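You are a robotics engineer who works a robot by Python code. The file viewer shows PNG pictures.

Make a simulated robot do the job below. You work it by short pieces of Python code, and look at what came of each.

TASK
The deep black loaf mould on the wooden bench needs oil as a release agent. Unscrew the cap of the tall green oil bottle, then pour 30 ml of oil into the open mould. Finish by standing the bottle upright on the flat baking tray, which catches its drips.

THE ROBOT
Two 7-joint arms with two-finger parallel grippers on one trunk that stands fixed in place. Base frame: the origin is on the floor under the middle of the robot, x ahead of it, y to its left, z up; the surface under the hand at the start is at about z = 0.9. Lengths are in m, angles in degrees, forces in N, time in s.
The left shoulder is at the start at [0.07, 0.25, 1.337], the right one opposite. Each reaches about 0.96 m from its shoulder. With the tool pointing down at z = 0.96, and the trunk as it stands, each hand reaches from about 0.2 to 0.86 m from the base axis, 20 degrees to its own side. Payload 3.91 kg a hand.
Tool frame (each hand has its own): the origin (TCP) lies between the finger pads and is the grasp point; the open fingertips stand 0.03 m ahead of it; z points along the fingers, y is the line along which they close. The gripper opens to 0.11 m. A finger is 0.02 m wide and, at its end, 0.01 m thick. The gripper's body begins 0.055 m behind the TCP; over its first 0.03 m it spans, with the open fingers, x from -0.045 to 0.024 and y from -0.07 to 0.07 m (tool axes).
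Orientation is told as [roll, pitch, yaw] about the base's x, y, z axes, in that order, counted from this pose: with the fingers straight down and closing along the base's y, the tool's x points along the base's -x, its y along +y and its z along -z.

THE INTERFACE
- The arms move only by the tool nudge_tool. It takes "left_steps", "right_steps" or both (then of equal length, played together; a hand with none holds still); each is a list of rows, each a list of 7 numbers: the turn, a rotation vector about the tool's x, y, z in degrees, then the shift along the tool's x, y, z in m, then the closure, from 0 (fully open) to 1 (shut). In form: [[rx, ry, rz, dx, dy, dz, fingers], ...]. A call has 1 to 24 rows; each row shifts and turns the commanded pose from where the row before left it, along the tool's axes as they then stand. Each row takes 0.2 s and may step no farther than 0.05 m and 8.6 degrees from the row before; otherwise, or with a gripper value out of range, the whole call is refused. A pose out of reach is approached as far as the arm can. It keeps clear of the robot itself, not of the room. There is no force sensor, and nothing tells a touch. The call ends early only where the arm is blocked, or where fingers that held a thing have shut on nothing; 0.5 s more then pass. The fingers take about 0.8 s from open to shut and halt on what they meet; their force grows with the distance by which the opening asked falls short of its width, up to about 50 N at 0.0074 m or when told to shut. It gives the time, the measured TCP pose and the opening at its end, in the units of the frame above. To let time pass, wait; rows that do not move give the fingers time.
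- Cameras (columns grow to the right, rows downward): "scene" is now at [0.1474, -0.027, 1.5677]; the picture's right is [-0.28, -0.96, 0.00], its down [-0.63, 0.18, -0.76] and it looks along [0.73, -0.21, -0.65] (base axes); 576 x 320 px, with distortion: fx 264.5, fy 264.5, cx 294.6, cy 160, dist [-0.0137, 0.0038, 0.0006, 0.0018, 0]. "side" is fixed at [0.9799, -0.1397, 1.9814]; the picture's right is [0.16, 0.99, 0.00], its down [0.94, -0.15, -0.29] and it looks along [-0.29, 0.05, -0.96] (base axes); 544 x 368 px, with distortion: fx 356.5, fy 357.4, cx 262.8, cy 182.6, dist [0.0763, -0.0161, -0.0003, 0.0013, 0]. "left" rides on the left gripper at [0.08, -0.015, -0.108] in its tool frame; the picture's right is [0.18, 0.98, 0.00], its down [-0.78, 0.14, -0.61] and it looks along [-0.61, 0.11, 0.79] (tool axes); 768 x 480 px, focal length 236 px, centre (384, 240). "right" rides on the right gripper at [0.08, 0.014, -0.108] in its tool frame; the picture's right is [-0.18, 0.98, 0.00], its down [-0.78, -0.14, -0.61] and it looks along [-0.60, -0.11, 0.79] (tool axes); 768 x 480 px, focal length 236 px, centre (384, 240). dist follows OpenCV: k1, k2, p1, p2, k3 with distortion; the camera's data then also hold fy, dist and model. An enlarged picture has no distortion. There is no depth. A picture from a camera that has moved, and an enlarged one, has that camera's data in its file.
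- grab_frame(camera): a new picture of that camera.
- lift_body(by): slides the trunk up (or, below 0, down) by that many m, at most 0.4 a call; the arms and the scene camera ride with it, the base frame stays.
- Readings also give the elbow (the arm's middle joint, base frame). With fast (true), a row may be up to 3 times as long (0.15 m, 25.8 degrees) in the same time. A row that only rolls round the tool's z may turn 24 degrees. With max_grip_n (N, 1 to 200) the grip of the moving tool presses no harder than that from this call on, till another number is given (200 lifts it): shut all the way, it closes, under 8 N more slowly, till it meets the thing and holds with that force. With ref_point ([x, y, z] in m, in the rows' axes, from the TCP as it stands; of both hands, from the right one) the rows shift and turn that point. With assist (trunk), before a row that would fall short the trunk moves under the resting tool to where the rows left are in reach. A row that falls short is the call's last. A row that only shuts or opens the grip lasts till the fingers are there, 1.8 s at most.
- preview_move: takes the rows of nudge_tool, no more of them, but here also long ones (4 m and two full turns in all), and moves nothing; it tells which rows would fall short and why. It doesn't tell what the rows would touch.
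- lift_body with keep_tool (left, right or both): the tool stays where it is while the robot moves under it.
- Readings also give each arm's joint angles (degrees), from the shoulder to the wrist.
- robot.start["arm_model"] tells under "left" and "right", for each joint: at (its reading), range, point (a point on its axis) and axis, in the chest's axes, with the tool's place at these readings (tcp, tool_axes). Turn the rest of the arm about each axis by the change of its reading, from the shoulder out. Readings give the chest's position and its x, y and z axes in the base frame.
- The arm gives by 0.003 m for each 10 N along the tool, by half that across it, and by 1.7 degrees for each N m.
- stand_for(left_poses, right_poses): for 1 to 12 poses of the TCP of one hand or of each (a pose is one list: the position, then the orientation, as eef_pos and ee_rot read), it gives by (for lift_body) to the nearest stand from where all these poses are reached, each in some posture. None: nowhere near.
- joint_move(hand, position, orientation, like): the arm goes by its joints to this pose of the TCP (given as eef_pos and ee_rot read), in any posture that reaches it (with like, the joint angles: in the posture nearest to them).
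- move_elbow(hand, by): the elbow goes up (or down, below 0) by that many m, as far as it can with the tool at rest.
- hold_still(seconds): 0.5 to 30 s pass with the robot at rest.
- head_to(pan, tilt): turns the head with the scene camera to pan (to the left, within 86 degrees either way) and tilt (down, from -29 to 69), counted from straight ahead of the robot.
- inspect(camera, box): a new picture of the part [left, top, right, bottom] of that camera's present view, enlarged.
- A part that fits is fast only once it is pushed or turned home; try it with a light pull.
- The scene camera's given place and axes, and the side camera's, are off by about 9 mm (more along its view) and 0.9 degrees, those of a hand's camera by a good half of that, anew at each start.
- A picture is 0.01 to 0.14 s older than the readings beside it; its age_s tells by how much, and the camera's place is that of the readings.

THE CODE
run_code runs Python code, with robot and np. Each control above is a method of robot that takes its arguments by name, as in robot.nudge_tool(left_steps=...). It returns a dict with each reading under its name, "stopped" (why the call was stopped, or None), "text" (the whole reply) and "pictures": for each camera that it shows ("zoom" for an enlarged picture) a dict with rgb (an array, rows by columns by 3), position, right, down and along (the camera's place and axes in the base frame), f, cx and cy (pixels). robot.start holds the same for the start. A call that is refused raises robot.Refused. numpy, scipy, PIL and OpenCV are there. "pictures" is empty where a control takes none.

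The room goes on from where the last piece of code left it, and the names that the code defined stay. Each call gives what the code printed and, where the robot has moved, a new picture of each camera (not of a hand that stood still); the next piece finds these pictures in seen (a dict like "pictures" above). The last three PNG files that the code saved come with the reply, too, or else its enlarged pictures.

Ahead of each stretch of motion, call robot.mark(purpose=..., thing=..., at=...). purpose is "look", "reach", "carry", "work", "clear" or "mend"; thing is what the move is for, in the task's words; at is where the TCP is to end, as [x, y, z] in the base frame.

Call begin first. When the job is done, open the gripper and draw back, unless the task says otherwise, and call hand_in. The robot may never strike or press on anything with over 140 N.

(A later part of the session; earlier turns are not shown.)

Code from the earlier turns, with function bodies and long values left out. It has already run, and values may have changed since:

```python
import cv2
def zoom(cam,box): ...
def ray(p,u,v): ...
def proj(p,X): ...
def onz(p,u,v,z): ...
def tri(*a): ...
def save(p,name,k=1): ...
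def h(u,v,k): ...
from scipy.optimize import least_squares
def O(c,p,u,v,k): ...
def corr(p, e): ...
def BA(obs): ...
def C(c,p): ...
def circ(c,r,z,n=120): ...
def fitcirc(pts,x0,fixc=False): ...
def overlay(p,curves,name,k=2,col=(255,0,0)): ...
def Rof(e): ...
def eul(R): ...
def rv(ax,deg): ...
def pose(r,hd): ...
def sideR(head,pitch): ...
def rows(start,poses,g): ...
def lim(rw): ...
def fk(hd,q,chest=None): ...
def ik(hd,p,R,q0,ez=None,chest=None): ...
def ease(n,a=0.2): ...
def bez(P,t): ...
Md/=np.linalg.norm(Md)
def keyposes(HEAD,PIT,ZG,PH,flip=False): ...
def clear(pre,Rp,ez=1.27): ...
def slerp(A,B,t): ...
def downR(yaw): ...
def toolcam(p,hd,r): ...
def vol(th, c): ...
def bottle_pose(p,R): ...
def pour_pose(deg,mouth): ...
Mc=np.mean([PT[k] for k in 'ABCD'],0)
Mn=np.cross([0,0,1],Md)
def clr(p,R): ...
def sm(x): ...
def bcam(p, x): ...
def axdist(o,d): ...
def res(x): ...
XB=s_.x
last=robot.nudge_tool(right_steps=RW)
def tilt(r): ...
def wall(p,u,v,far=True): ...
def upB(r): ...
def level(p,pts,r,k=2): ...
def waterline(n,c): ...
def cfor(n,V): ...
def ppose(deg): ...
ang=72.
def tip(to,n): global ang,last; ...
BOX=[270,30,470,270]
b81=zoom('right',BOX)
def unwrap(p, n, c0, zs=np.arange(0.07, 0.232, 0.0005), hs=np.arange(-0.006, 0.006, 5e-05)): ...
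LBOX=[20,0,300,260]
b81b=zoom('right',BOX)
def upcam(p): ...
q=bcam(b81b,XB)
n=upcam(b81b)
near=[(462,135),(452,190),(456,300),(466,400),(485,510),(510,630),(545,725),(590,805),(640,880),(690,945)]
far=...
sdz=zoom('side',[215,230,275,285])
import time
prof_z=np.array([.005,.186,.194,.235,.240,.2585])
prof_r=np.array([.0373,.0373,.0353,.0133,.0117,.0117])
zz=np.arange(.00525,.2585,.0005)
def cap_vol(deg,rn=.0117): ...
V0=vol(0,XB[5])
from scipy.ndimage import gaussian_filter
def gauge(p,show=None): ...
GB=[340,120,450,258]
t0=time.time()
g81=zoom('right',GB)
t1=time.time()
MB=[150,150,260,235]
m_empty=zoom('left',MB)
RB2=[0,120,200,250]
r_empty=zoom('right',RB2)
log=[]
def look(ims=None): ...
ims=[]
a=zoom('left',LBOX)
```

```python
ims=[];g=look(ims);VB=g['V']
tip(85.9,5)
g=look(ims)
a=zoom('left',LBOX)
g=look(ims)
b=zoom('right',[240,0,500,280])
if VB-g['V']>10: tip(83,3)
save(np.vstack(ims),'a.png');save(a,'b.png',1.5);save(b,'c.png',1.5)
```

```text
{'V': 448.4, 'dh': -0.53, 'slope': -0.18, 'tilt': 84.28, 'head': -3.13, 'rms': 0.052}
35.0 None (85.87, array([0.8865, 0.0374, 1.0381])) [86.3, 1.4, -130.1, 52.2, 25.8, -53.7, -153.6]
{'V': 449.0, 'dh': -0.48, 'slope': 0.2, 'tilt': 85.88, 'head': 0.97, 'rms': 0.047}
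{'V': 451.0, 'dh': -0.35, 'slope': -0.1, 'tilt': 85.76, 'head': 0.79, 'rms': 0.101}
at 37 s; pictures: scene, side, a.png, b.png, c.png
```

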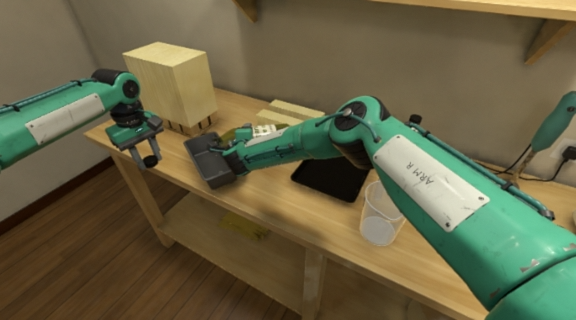

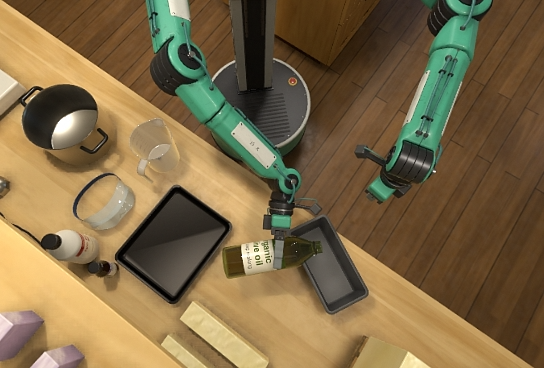

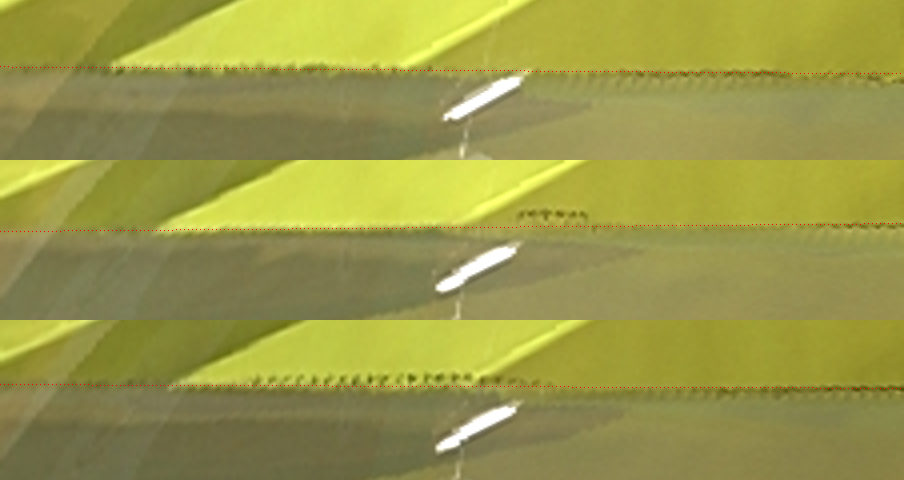

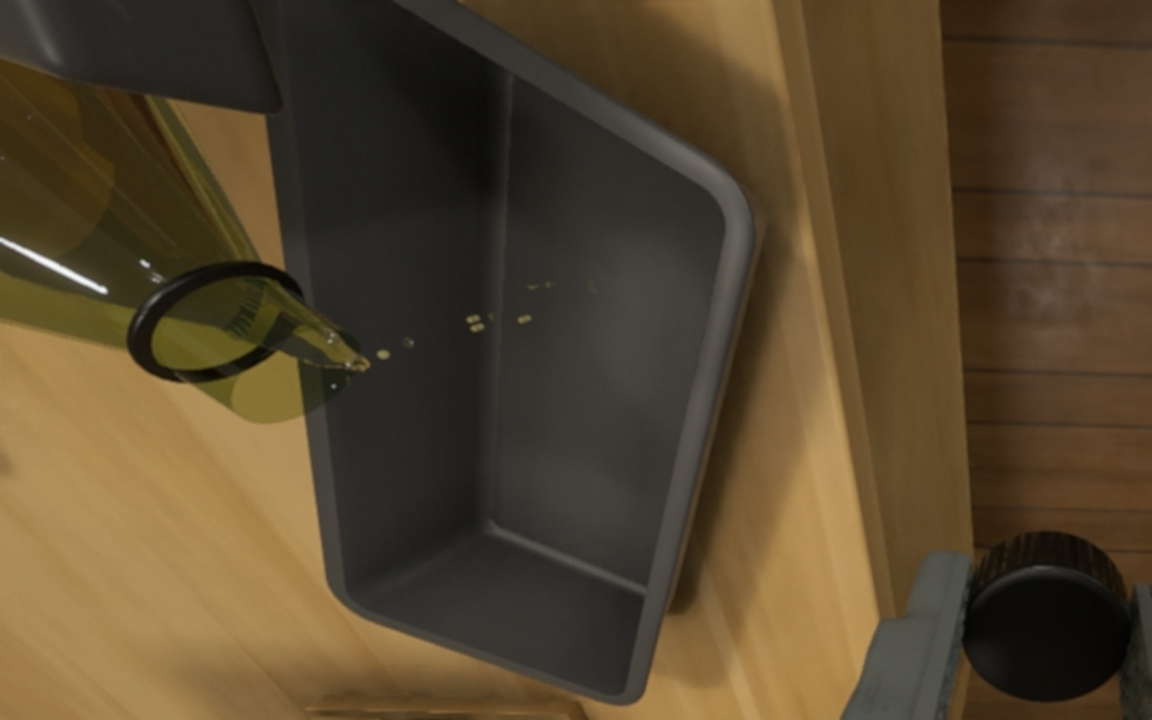

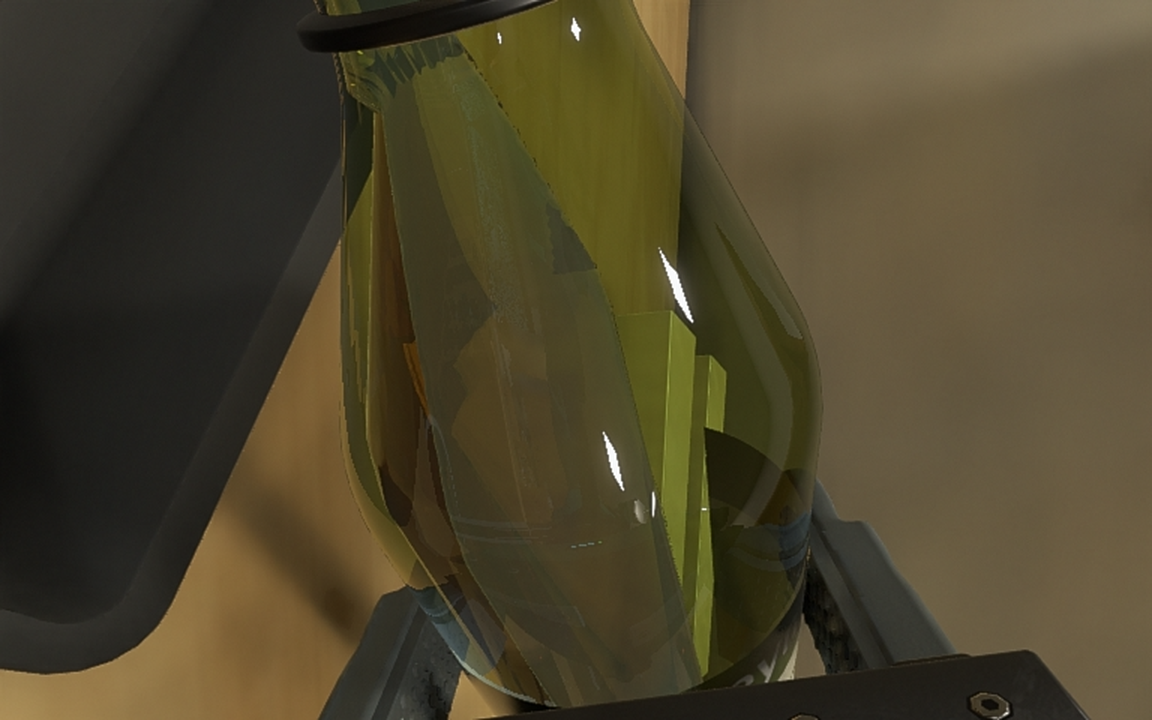

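```python
def gauge(p,show=None):
    n=upcam(p);n=np.array([0,-np.sqrt(1-n[2]**2),n[2]]);c0=cfor(n,V0)
    U,zs_,hs_=unwrap(p,n,c0,np.arange(.07,.183,.0005),np.arange(-.005,.003,.00005))
    Us=gaussian_filter(U,(2,1,0));F=(Us[...,1]-Us[...,2])/(Us[...,1]+Us[...,2]+1);g=-np.gradient(F,axis=0)
    g[:40]=0;g[-8:]=0
    i=g.argmax(0);e=np.array([np.average(hs_[max(0,k-10):k+11],weights=np.maximum(g[max(0,k-10):k+11,j],0)**2+1e-12) for j,k in enumerate(i)])
    ok=(U.min(2).max(0)<150)
    s=least_squares(lambda x:(e[ok]-x[0]-x[1]*(zs_[ok]-.113))*1000,[np.median(e),0],loss='cauchy',f_scale=.15,x_scale=.001)
    V=vol(np.arccos(n[2]),c0+s.x[0])
    head=c0+s.x[0]-(.2585*n[2]+.0117*n[1])
    if show is not None:
        im=cv2.resize(np.clip(U*1.8,0,255),None,fx=4,fy=1)
        for j in range(len(zs_)):im[int(np.clip((hs_[0]-s.x[0]-s.x[1]*(zs_[j]-.113))/.00005,0,len(hs_)-1)),4*j]=(255,0,0)
        show.append(im)
    return dict(V=round(float(V),1),dh=round(1000*float(s.x[0]),2),slope=round(float(np.degrees(s.x[1])),2),tilt=round(float(np.degrees(np.arccos(n[2]))),2),head=round(1000*float(head),2),rms=round(float(np.median(np.abs(s.fun))),3))
for p in [g81]+[l[3] for l in log]:print(gauge(p))
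r=robot.inspect(camera='right',box=GB);print(r.keys(),gauge(r['pictures']['zoom']))
```

```text
{'V': 445.8, 'dh': -0.72, 'slope': 0.08, 'tilt': 81.56, 'head': -10.32, 'rms': 0.087}
{'V': 445.0, 'dh': -0.75, 'slope': -0.09, 'tilt': 84.29, 'head': -3.34, 'rms': 0.076}
{'V': 444.8, 'dh': -0.76, 'slope': -0.18, 'tilt': 84.28, 'head': -3.36, 'rms': 0.079}
{'V': 444.9, 'dh': -0.75, 'slope': -0.18, 'tilt': 84.28, 'head': -3.36, 'rms': 0.076}
{'V': 447.1, 'dh': -0.59, 'slope': 0.16, 'tilt': 85.88, 'head': 0.85, 'rms': 0.15}
{'V': 449.7, 'dh': -0.44, 'slope': -0.22, 'tilt': 85.76, 'head': 0.71, 'rms': 0.138}
dict_keys(['stopped', 'text', '3.48 times; it has an f, cx and cy of its own', 'pictures']) {'V': 446.6, 'dh': -0.62, 'slope': -0.15, 'tilt': 85.76, 'head': 0.51, 'rms': 0.161}
at 40 s; pictures: 097_zoom.png
```

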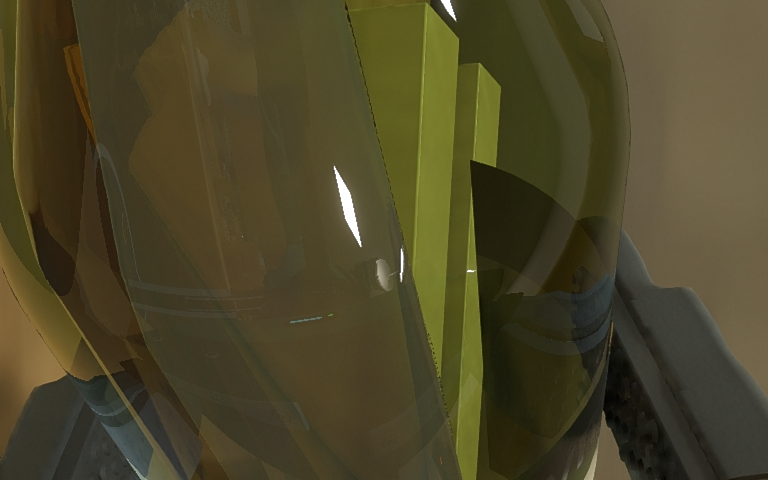

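```python
from scipy.ndimage import percentile_filter,maximum_filter1d,minimum_filter1d
def gauge(p,show=None):
    n=upcam(p);n=np.array([0,-np.sqrt(1-n[2]**2),n[2]]);c0=cfor(n,V0)
    U,zs_,hs_=unwrap(p,n,c0,np.arange(.07,.183,.0005),np.arange(-.005,.003,.00005))
    F=U[...,1]-U[...,2];F=minimum_filter1d(maximum_filter1d(F,7,axis=1),7,axis=1)
    F=gaussian_filter(F,(2,1));g=-np.gradient(F,axis=0)
    g[:45]=0;g[-8:]=0
    i=g.argmax(0);e=np.array([np.average(hs_[max(0,k-10):k+11],weights=np.maximum(g[max(0,k-10):k+11,j],0)**2+1e-12) for j,k in enumerate(i)])
    ok=(U.min(2).max(0)<150)
    def rs(x):
        r=(e[ok]-x[0]-x[1]*(zs_[ok]-.113))*1000;return np.where(r>0,.6*r,r)
    s=least_squares(rs,[np.percentile(e,40),0],loss='cauchy',f_scale=.1,x_scale=.001)
    V=vol(np.arccos(n[2]),c0+s.x[0])
    head=c0+s.x[0]-(.2585*n[2]+.0117*n[1])
    if show is not None:
        im=cv2.resize(np.clip(U*1.8,0,255),None,fx=4,fy=1)
        for j in range(len(zs_)):im[int(np.clip((hs_[0]-s.x[0]-s.x[1]*(zs_[j]-.113))/.00005,0,len(hs_)-1)),4*j]=(255,0,0)
        show.append(im)
    return dict(V=round(float(V),1),dh=round(1000*float(s.x[0]),2),slope=round(float(np.degrees(s.x[1])),2),tilt=round(float(np.degrees(np.arccos(n[2]))),2),head=round(1000*float(head),2),rms=round(float(np.median(np.abs(s.fun))),3))
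for p in [g81]+[l[3] for l in log]+[r['pictures']['zoom']]:print(gauge(p))
save(zoom('left',LBOX),'a.png',1.5)
```

```text
{'V': 449.2, 'dh': -0.49, 'slope': -0.03, 'tilt': 81.56, 'head': -10.1, 'rms': 0.041}
{'V': 448.7, 'dh': -0.51, 'slope': -0.23, 'tilt': 84.29, 'head': -3.11, 'rms': 0.038}
{'V': 447.5, 'dh': -0.59, 'slope': -0.24, 'tilt': 84.28, 'head': -3.19, 'rms': 0.037}
{'V': 447.5, 'dh': -0.59, 'slope': -0.23, 'tilt': 84.28, 'head': -3.19, 'rms': 0.036}
{'V': 448.6, 'dh': -0.5, 'slope': 0.16, 'tilt': 85.88, 'head': 0.94, 'rms': 0.03}
{'V': 450.4, 'dh': -0.39, 'slope': -0.16, 'tilt': 85.76, 'head': 0.75, 'rms': 0.057}
{'V': 446.2, 'dh': -0.65, 'slope': 0.0, 'tilt': 85.76, 'head': 0.49, 'rms': 0.051}
at 40 s; pictures: a.png
```

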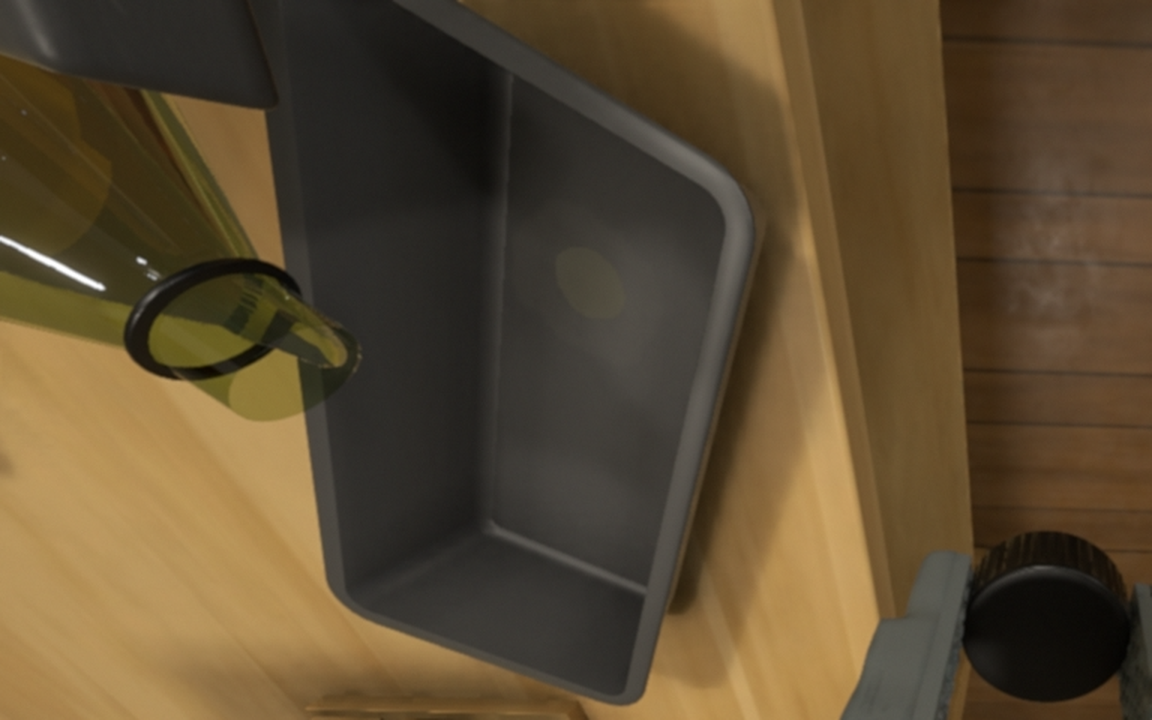

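```python
VB=448.3;hist=[];pud=[]
robot.mark(purpose='work',thing='pour oil into the loaf mould',at=ppose(87)[0].tolist())
tip(86.8,3)
since=0
try:
    for i in range(45):
        g=look();hist.append(VB-g['V']);since+=1
        k=min(len(hist),6)
        if k>=3:
            sl,ic=np.polyfit(np.arange(-k+1,1),hist[-k:],1)
        else: sl,ic=0,hist[-1]
        if ic+2*max(sl,0)>=28.5: break
        if i%5==2: pud.append((hist[-1],zoom('left',LBOX)))
        if since>=6 and sl<0.45 and ang<87.6: tip(ang+.25,1);since=0
finally:
    tip(ang-1.8,3)
print(np.round(hist,1))
ims=[]
for i in range(3):look(ims)
save(np.vstack(ims),'a.png')
a=zoom('left',LBOX);pud.append((0,a))
T=[p['rgb'][:,150:520] for _,p in pud];T+= [np.zeros_like(T[0])]*(-len(T)%4)
save(np.vstack([np.hstack(T[i:i+4]) for i in range(0,len(T),4)]),'b.png');print([round(v,1) for v,_ in pud])
save(a,'c.png',1.5)
```

```text
41.1 None (86.55, array([0.8875, 0.0363, 1.0357])) [86.3, 1.4, -130.4, 52.3, 25.5, -54.1, -153.8]
{'V': 443.2, 'dh': -0.83, 'slope': 0.42, 'tilt': 86.66, 'head': 2.56, 'rms': 0.127}
{'V': 441.0, 'dh': -0.96, 'slope': -0.09, 'tilt': 86.66, 'head': 2.42, 'rms': 0.085}
{'V': 441.7, 'dh': -0.92, 'slope': 0.21, 'tilt': 86.66, 'head': 2.46, 'rms': 0.056}
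{'V': 438.7, 'dh': -1.1, 'slope': 0.09, 'tilt': 86.66, 'head': 2.29, 'rms': 0.064}
{'V': 437.0, 'dh': -1.21, 'slope': -0.01, 'tilt': 86.66, 'head': 2.19, 'rms': 0.046}
{'V': 435.9, 'dh': -1.28, 'slope': -0.28, 'tilt': 86.66, 'head': 2.12, 'rms': 0.051}
{'V': 433.9, 'dh': -1.4, 'slope': -0.14, 'tilt': 86.66, 'head': 1.99, 'rms': 0.03}
{'V': 430.8, 'dh': -1.59, 'slope': -0.07, 'tilt': 86.66, 'head': 1.8, 'rms': 0.066}
{'V': 428.9, 'dh': -1.7, 'slope': 0.14, 'tilt': 86.66, 'head': 1.69, 'rms': 0.098}
{'V': 428.0, 'dh': -1.76, 'slope': 0.28, 'tilt': 86.66, 'head': 1.63, 'rms': 0.11}
{'V': 425.7, 'dh': -1.9, 'slope': 0.23, 'tilt': 86.67, 'head': 1.51, 'rms': 0.101}
{'V': 424.4, 'dh': -1.98, 'slope': 0.22, 'tilt': 86.66, 'head': 1.42, 'rms': 0.14}
{'V': 423.0, 'dh': -2.06, 'slope': 0.13, 'tilt': 86.66, 'head': 1.33, 'rms': 0.084}
48.4 None (85.16, array([0.8871, 0.0378, 1.0411])) [86.4, 1.8, -129.8, 52.7, 25.6, -53.6, -153.0]
[ 5.1  7.3  6.6  9.6 11.3 12.4 14.4 17.5 19.4 20.3 22.6 23.9 25.3]
{'V': 422.0, 'dh': -2.19, 'slope': -0.16, 'tilt': 85.04, 'head': -2.88, 'rms': 0.068}
{'V': 424.0, 'dh': -2.06, 'slope': 0.03, 'tilt': 85.07, 'head': -2.67, 'rms': 0.059}
{'V': 424.1, 'dh': -2.06, 'slope': 0.07, 'tilt': 85.07, 'head': -2.66, 'rms': 0.06}
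[6.6, 17.5, 0]
at 49 s; pictures: scene, side, a.png, b.png, c.png
```

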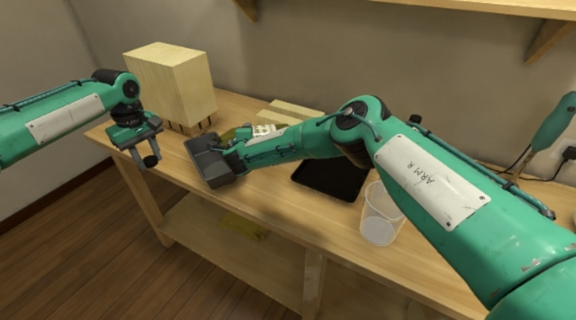

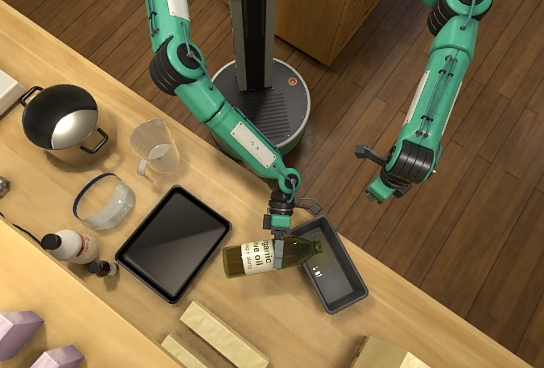

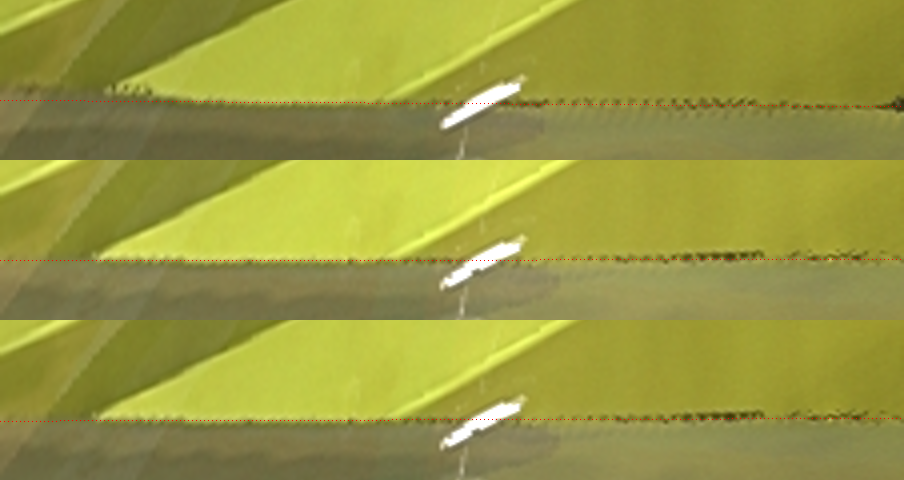

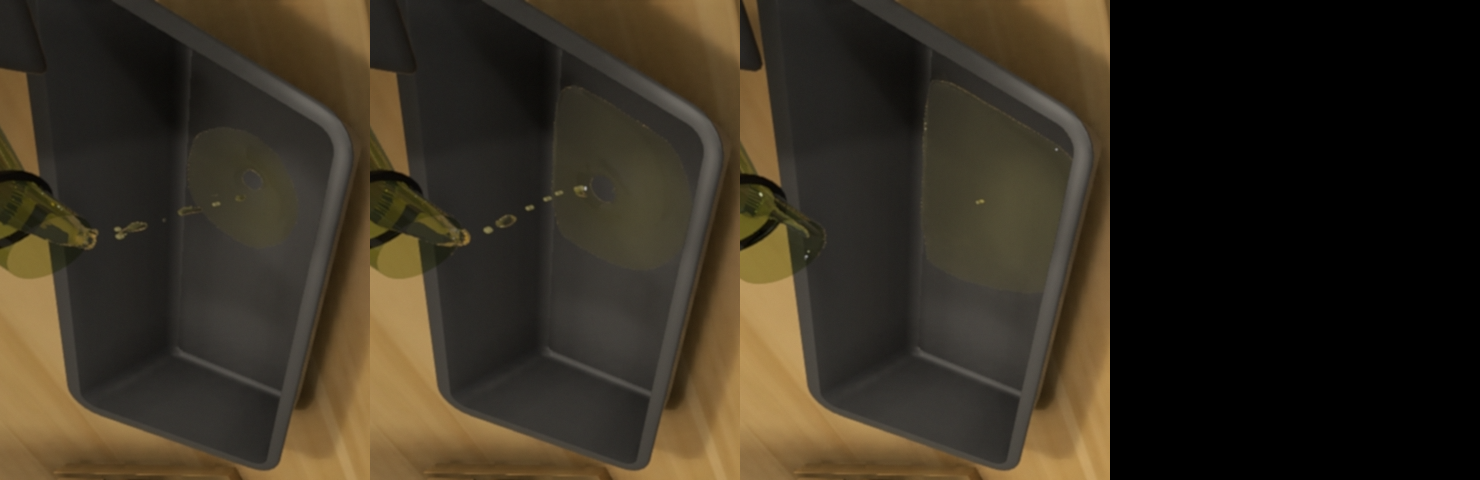

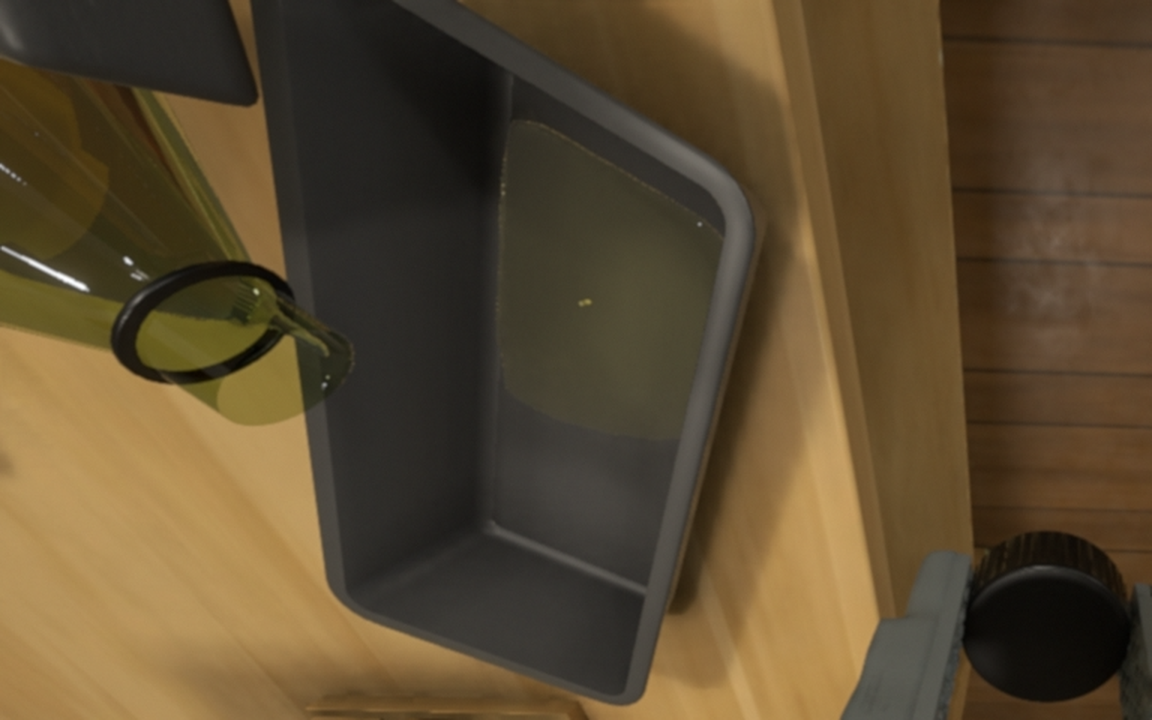

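```python
ims=[];look(ims)
bN=zoom('right',BOX);save(bN,'a.png',2)
def top(cn,p,z=.906):
    a,b=np.meshgrid(np.arange(-.12,.12,.00025),np.arange(.06,-.06,-.00025));X=Mc*[1,1,0]+[0,0,z]+a[...,None]*Md+b[...,None]*Mn
    uv=proj(C(cn,p),X.reshape(-1,3)).reshape(*a.shape,2).astype(np.float32)
    return np.clip(cv2.remap(np.ascontiguousarray(p['rgb']).astype(np.float32),uv[...,0],uv[...,1],cv2.INTER_CUBIC)*2,0,255)
mN=zoom('left',LBOX);sN=zoom('side',[275,205,380,322])
save(np.vstack([np.hstack([top('left',pud[0][1]),top('left',pud[1][1])]),np.hstack([top('left',mN),top('side',sN)])]),'b.png')
```

```text
{'V': 424.0, 'dh': -2.06, 'slope': 0.05, 'tilt': 85.07, 'head': -2.67, 'rms': 0.054}
at 49 s; pictures: a.png, b.png
```

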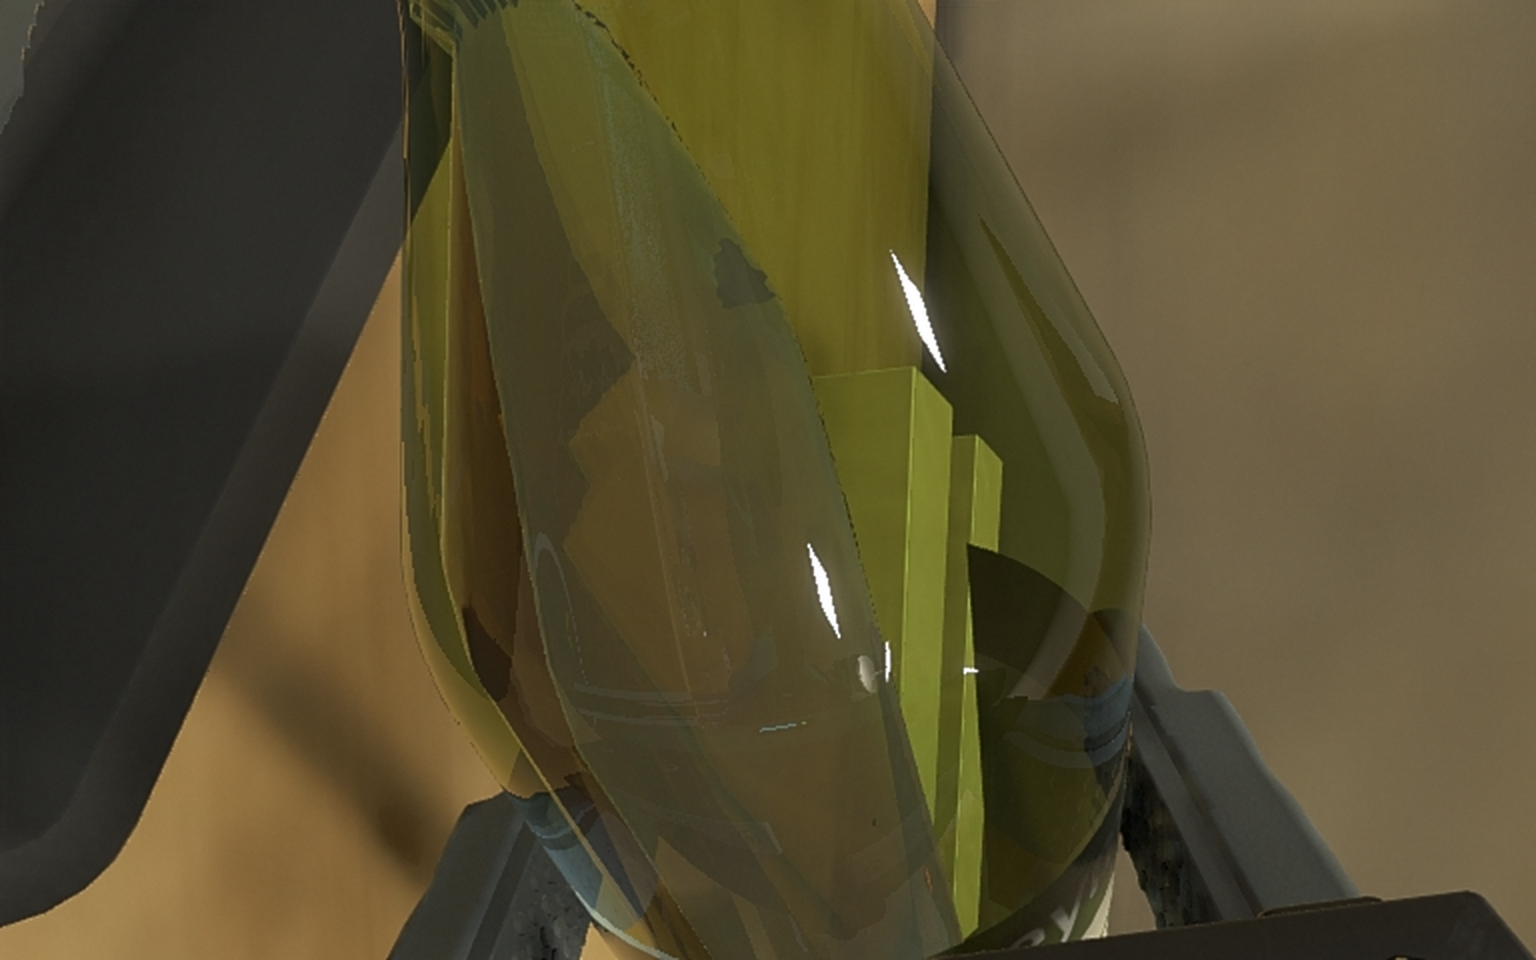

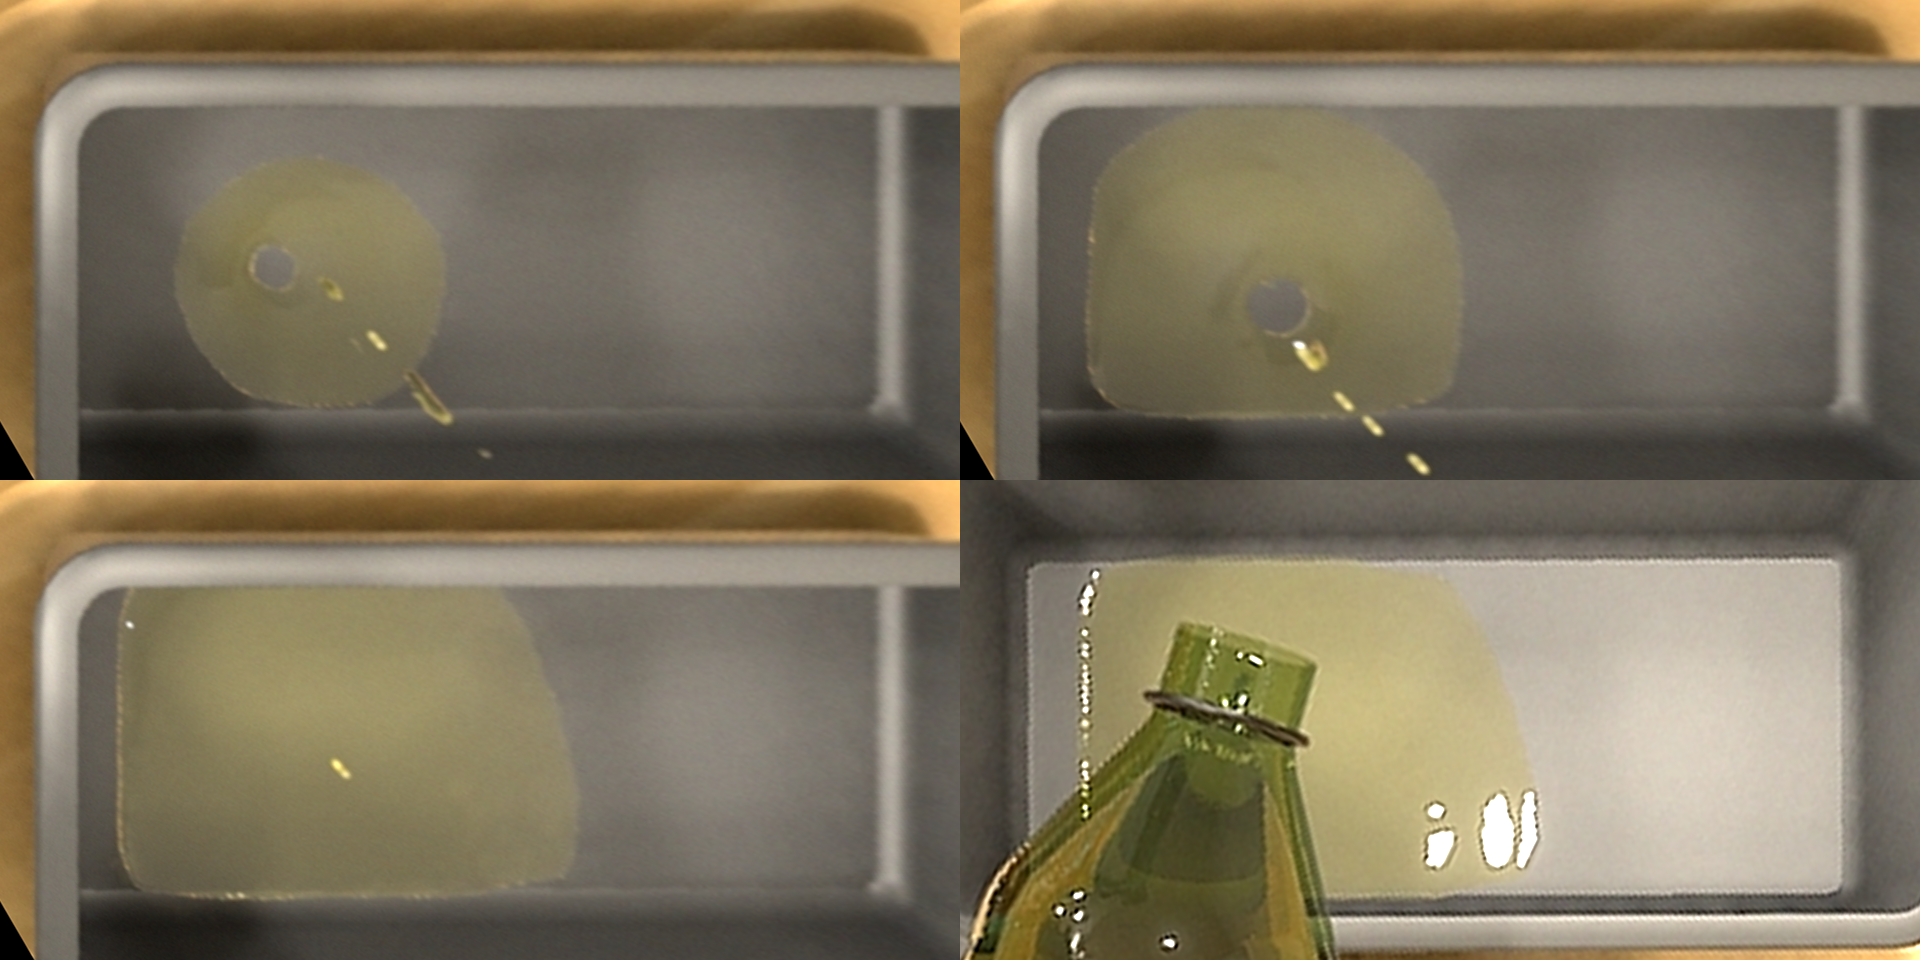

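```python
for l in log:print(l[1],l[2]['V'],np.degrees(upcam(l[3])[0]).round(2),end=' | ')
def unwrapN(p,n,c0,zs,hs):
    m=np.hypot(*n[:2]);e=n[:2]/m;t=np.array([-e[1],e[0]]);t*=-np.sign(t[0])
    Zg,H=np.meshgrid(zs,hs[::-1]);r=np.interp(Zg,prof_z,prof_r);s=(c0+H-Zg*n[2])/m;w=np.sqrt(np.maximum(r*r-s*s,0))
    X=np.stack([e[0]*s+t[0]*w,e[1]*s+t[1]*w,Zg],-1).reshape(-1,3)
    uv=proj(bcam(p,XB),X).reshape(*Zg.shape,2).astype(np.float32)
    return cv2.remap(np.ascontiguousarray(p['rgb']).astype(np.float32),uv[...,0],uv[...,1],cv2.INTER_CUBIC)
ims=[]
for p in(b81b,log[2][3],r['pictures']['zoom'],log[-1][3],bN):
    n=upcam(p);n=np.array([0,-np.sqrt(1-n[2]**2),n[2]]);c0=cfor(n,V0);hs=np.arange(-.004,.002,.00004)
    A=unwrap(p,n,c0,np.arange(.06,.23,.0002),hs)[0];zs2_=np.arange(.15,.23,.0002);Bn=unwrapN(p,n,c0,zs2_,hs)
    F=gaussian_filter(Bn[...,2],(2,4));e=hs[::-1][(-np.gradient(F,axis=0))[5:-5].argmax(0)+5]
    print('\n',[round(1000*float(np.median(e[(zs2_>a)&(zs2_<a+.01)])),2) for a in np.arange(.15,.22,.01)],gauge(p))
    im=np.clip(np.hstack([A*1.8,Bn*2.5]),0,255);im[50,::6]=(255,0,0);im[100,::6]=(0,0,255);ims.append(im)
save(np.vstack(ims),'a.png')
```

```text
84.4 449.3 0.04 | 84.4 448.4 0.05 | 84.4 448.4 0.05 | 85.9 449.0 -0.15 | 85.9 451.0 -0.18 | 86.8 443.2 0.06 | 86.8 441.0 0.06 | 86.8 441.7 0.05 | 86.8 438.7 0.06 | 86.8 437.0 0.06 | 86.8 435.9 0.06 | 86.8 433.9 0.06 | 86.8 430.8 0.06 | 86.8 428.9 0.06 | 86.8 428.0 0.06 | 86.8 425.7 0.06 | 86.8 424.4 0.06 | 86.8 423.0 0.06 | 85.0 422.0 -0.01 | 85.0 424.0 -0.02 | 85.0 424.1 -0.02 | 85.0 424.0 -0.02 | 
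 [-0.08, -0.04, -0.08, -0.14, -0.62, -0.8, -1.2, -0.08] {'V': 447.5, 'dh': -0.6, 'slope': -0.07, 'tilt': 81.56, 'head': -10.21, 'rms': 0.048}

 [0.0, 0.0, -0.12, -0.24, -0.52, -0.72, -0.9, 1.76] {'V': 447.5, 'dh': -0.59, 'slope': -0.23, 'tilt': 84.28, 'head': -3.19, 'rms': 0.036}

 [0.0, -0.32, -0.32, -0.36, -0.48, -0.62, -0.72, 1.76] {'V': 446.2, 'dh': -0.65, 'slope': 0.0, 'tilt': 85.76, 'head': 0.49, 'rms': 0.051}

 [-0.8, -1.24, -1.16, -1.36, -1.58, -1.64, -1.64, 1.76] {'V': 424.0, 'dh': -2.06, 'slope': 0.05, 'tilt': 85.07, 'head': -2.67, 'rms': 0.054}

 [-1.44, -1.32, -1.24, -1.36, -1.62, -1.68, -1.76, -1.9] {'V': 422.9, 'dh': -2.13, 'slope': 0.15, 'tilt': 85.07, 'head': -2.73, 'rms': 0.066}
at 49 s; pictures: a.png
```

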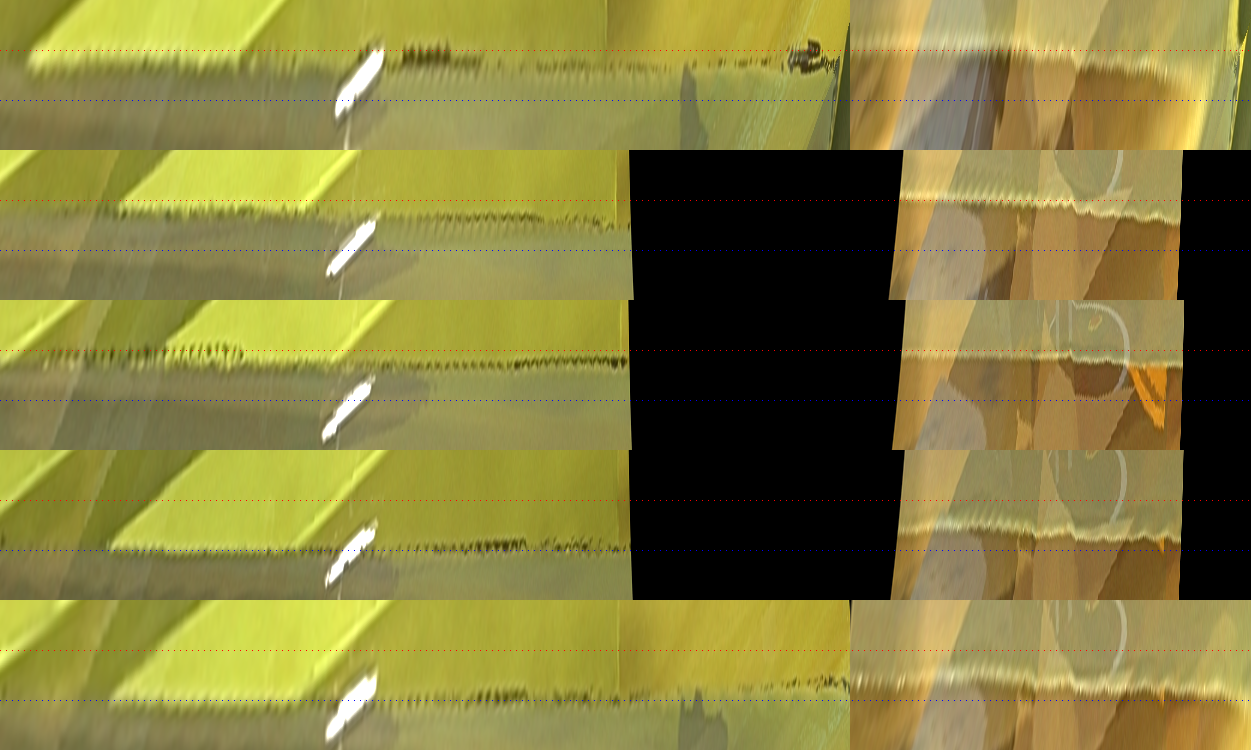

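```python
hist=[]
robot.mark(purpose='work',thing='pour oil into the loaf mould',at=ppose(86.8)[0].tolist())
tip(86.8,4)
try:
    for i in range(12):
        g=look();hist.append(VB-g['V'])
        if len(hist)>=2 and np.mean(hist[-2:])>=29.3: break
        if i==4 and g['head']<0.7 and hist[-1]<27: tip(ang+.25,1)
finally:
    tip(ang-1.8,3)
print(np.round(hist,1))
ims=[]
for i in range(3):look(ims)
save(np.vstack(ims),'a.png')
mN2=zoom('left',LBOX);sN2=zoom('side',[275,205,380,322])
save(np.vstack([np.hstack([top('left',mN),top('side',sN)]),np.hstack([top('left',mN2),top('side',sN2)])]),'b.png')
```

```text
49.9 None (86.64, array([0.8856, 0.0382, 1.0374])) [86.3, 1.3, -130.3, 52.3, 25.4, -54.2, -153.8]
{'V': 423.8, 'dh': -2.02, 'slope': 0.42, 'tilt': 86.62, 'head': 1.26, 'rms': 0.053}
{'V': 424.8, 'dh': -1.95, 'slope': -0.72, 'tilt': 86.68, 'head': 1.47, 'rms': 0.068}
{'V': 425.8, 'dh': -1.9, 'slope': 0.08, 'tilt': 86.69, 'head': 1.56, 'rms': 0.112}
{'V': 427.3, 'dh': -1.8, 'slope': 0.06, 'tilt': 86.69, 'head': 1.65, 'rms': 0.09}
{'V': 426.9, 'dh': -1.83, 'slope': 0.11, 'tilt': 86.69, 'head': 1.64, 'rms': 0.098}
{'V': 426.6, 'dh': -1.84, 'slope': 0.09, 'tilt': 86.69, 'head': 1.61, 'rms': 0.072}
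{'V': 426.1, 'dh': -1.88, 'slope': 0.11, 'tilt': 86.69, 'head': 1.58, 'rms': 0.083}
{'V': 424.3, 'dh': -1.99, 'slope': 0.06, 'tilt': 86.69, 'head': 1.47, 'rms': 0.052}
{'V': 424.1, 'dh': -2.0, 'slope': 0.16, 'tilt': 86.69, 'head': 1.47, 'rms': 0.063}
{'V': 424.2, 'dh': -1.99, 'slope': 0.18, 'tilt': 86.69, 'head': 1.48, 'rms': 0.086}
{'V': 424.7, 'dh': -1.96, 'slope': 0.2, 'tilt': 86.69, 'head': 1.5, 'rms': 0.06}
{'V': 423.8, 'dh': -2.02, 'slope': 0.21, 'tilt': 86.69, 'head': 1.45, 'rms': 0.068}
56.0 None (85.33, array([0.8871, 0.0369, 1.0392])) [86.4, 1.8, -129.8, 52.7, 25.6, -53.7, -153.3]
[24.5 23.5 22.5 21.  21.4 21.7 22.2 24.  24.2 24.1 23.6 24.5]
{'V': 414.8, 'dh': -2.64, 'slope': 0.03, 'tilt': 85.34, 'head': -2.56, 'rms': 0.055}
{'V': 416.3, 'dh': -2.54, 'slope': -0.02, 'tilt': 85.35, 'head': -2.42, 'rms': 0.047}
{'V': 420.3, 'dh': -2.29, 'slope': 0.32, 'tilt': 85.35, 'head': -2.18, 'rms': 0.051}
at 57 s; pictures: scene, side, a.png, b.png
```

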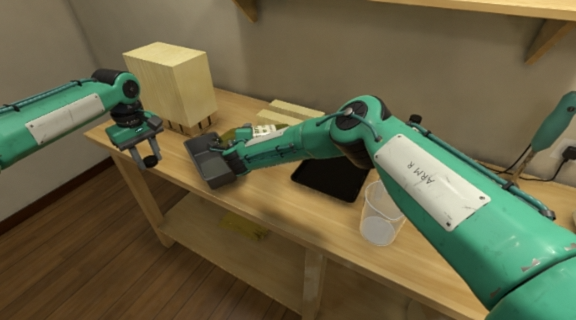

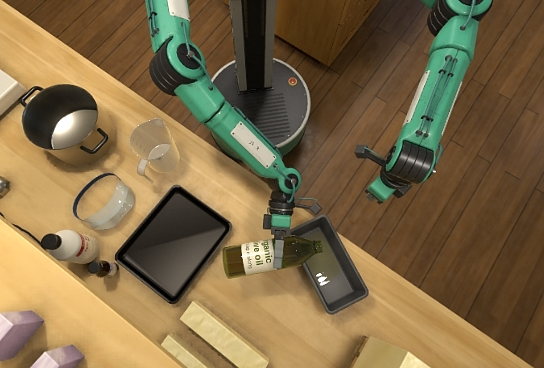

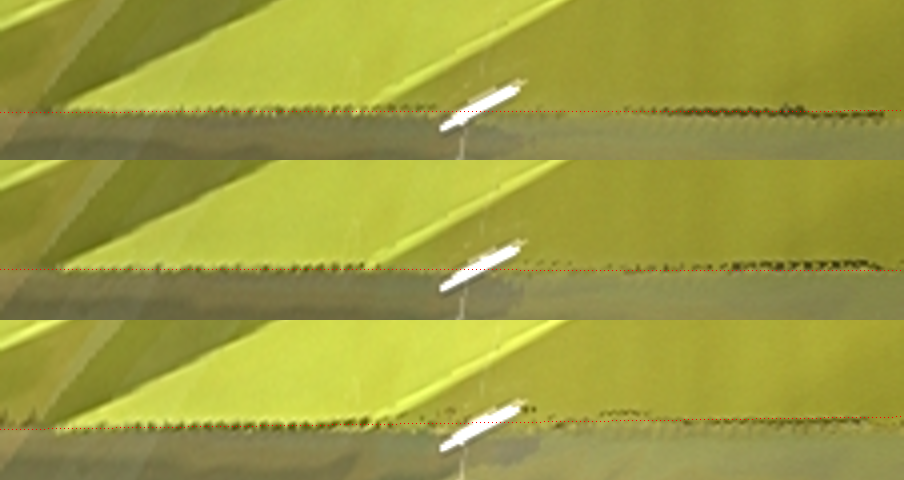

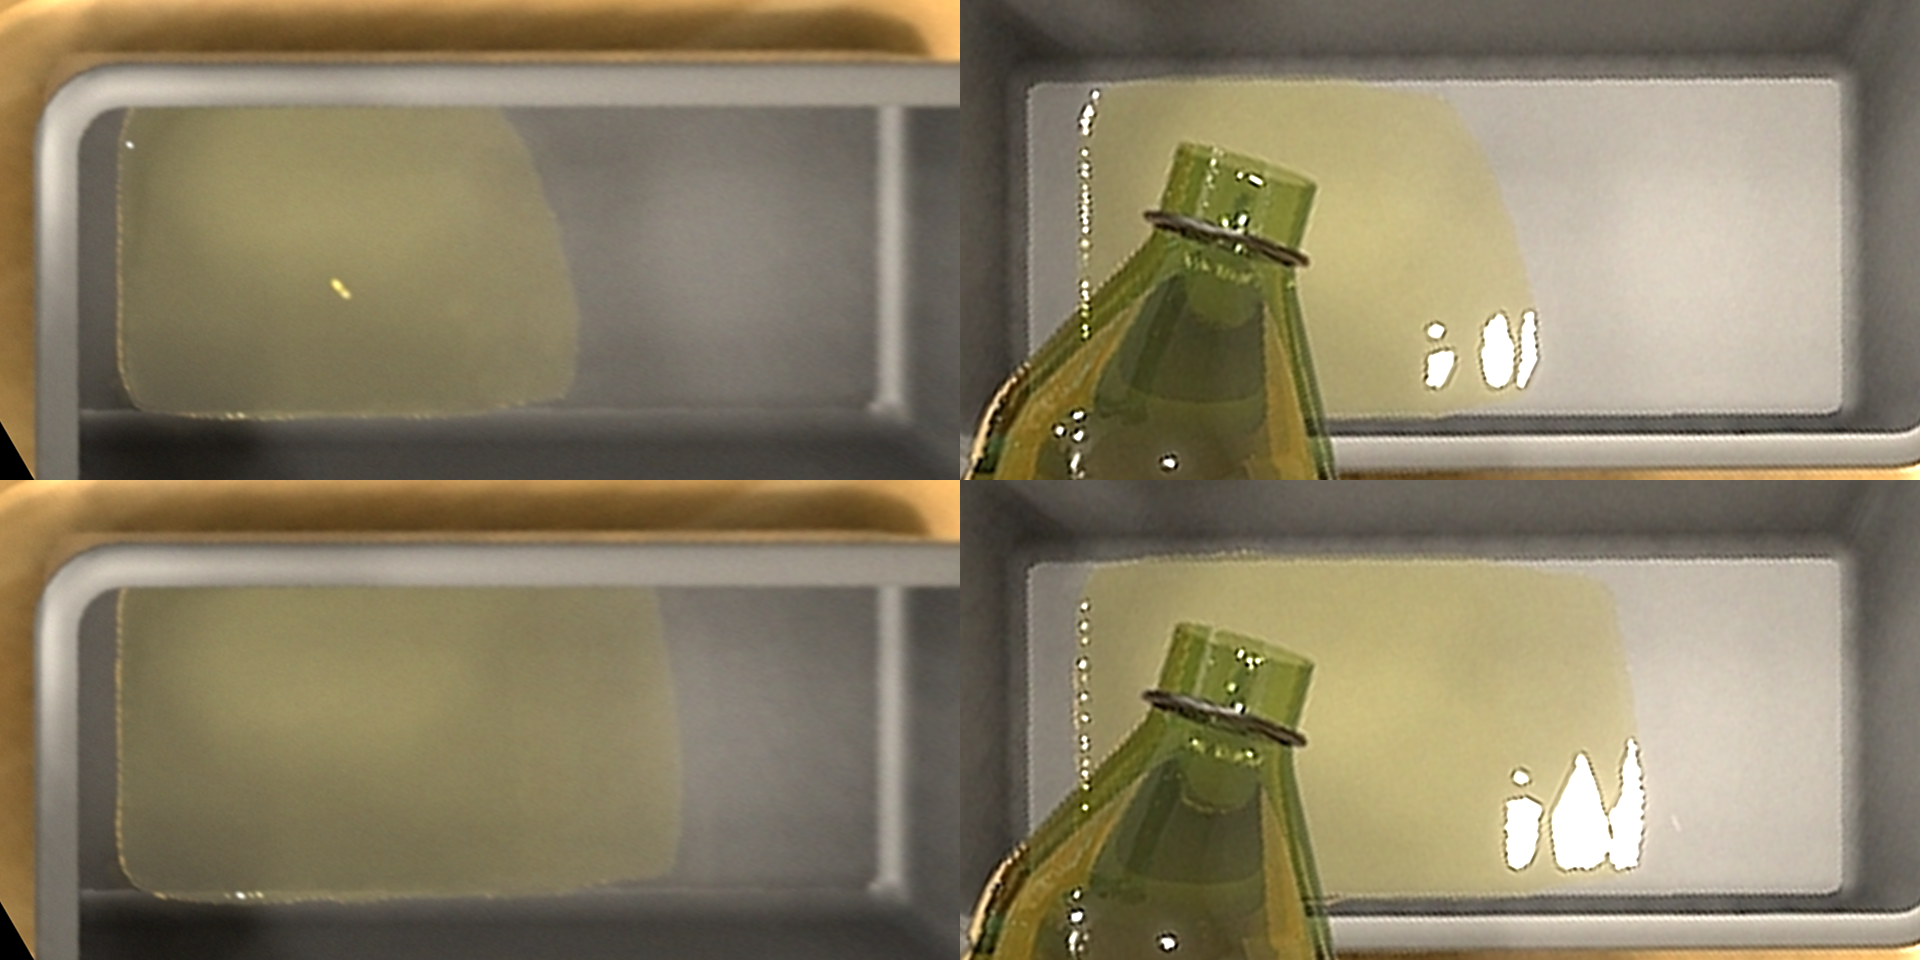

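```python
look()
robot.mark(purpose='work',thing='pour oil into the loaf mould',at=ppose(72)[0].tolist())
tip(72,7)
```

```text
{'V': 419.4, 'dh': -2.35, 'slope': 0.34, 'tilt': 85.35, 'head': -2.24, 'rms': 0.027}
59.0 None (72.1, array([0.8877, 0.0341, 1.0736])) [86.6, 5.2, -125.1, 55.8, 23.6, -49.7, -144.5]
at 59 s; pictures: scene, right, side, 145_zoom.png
```

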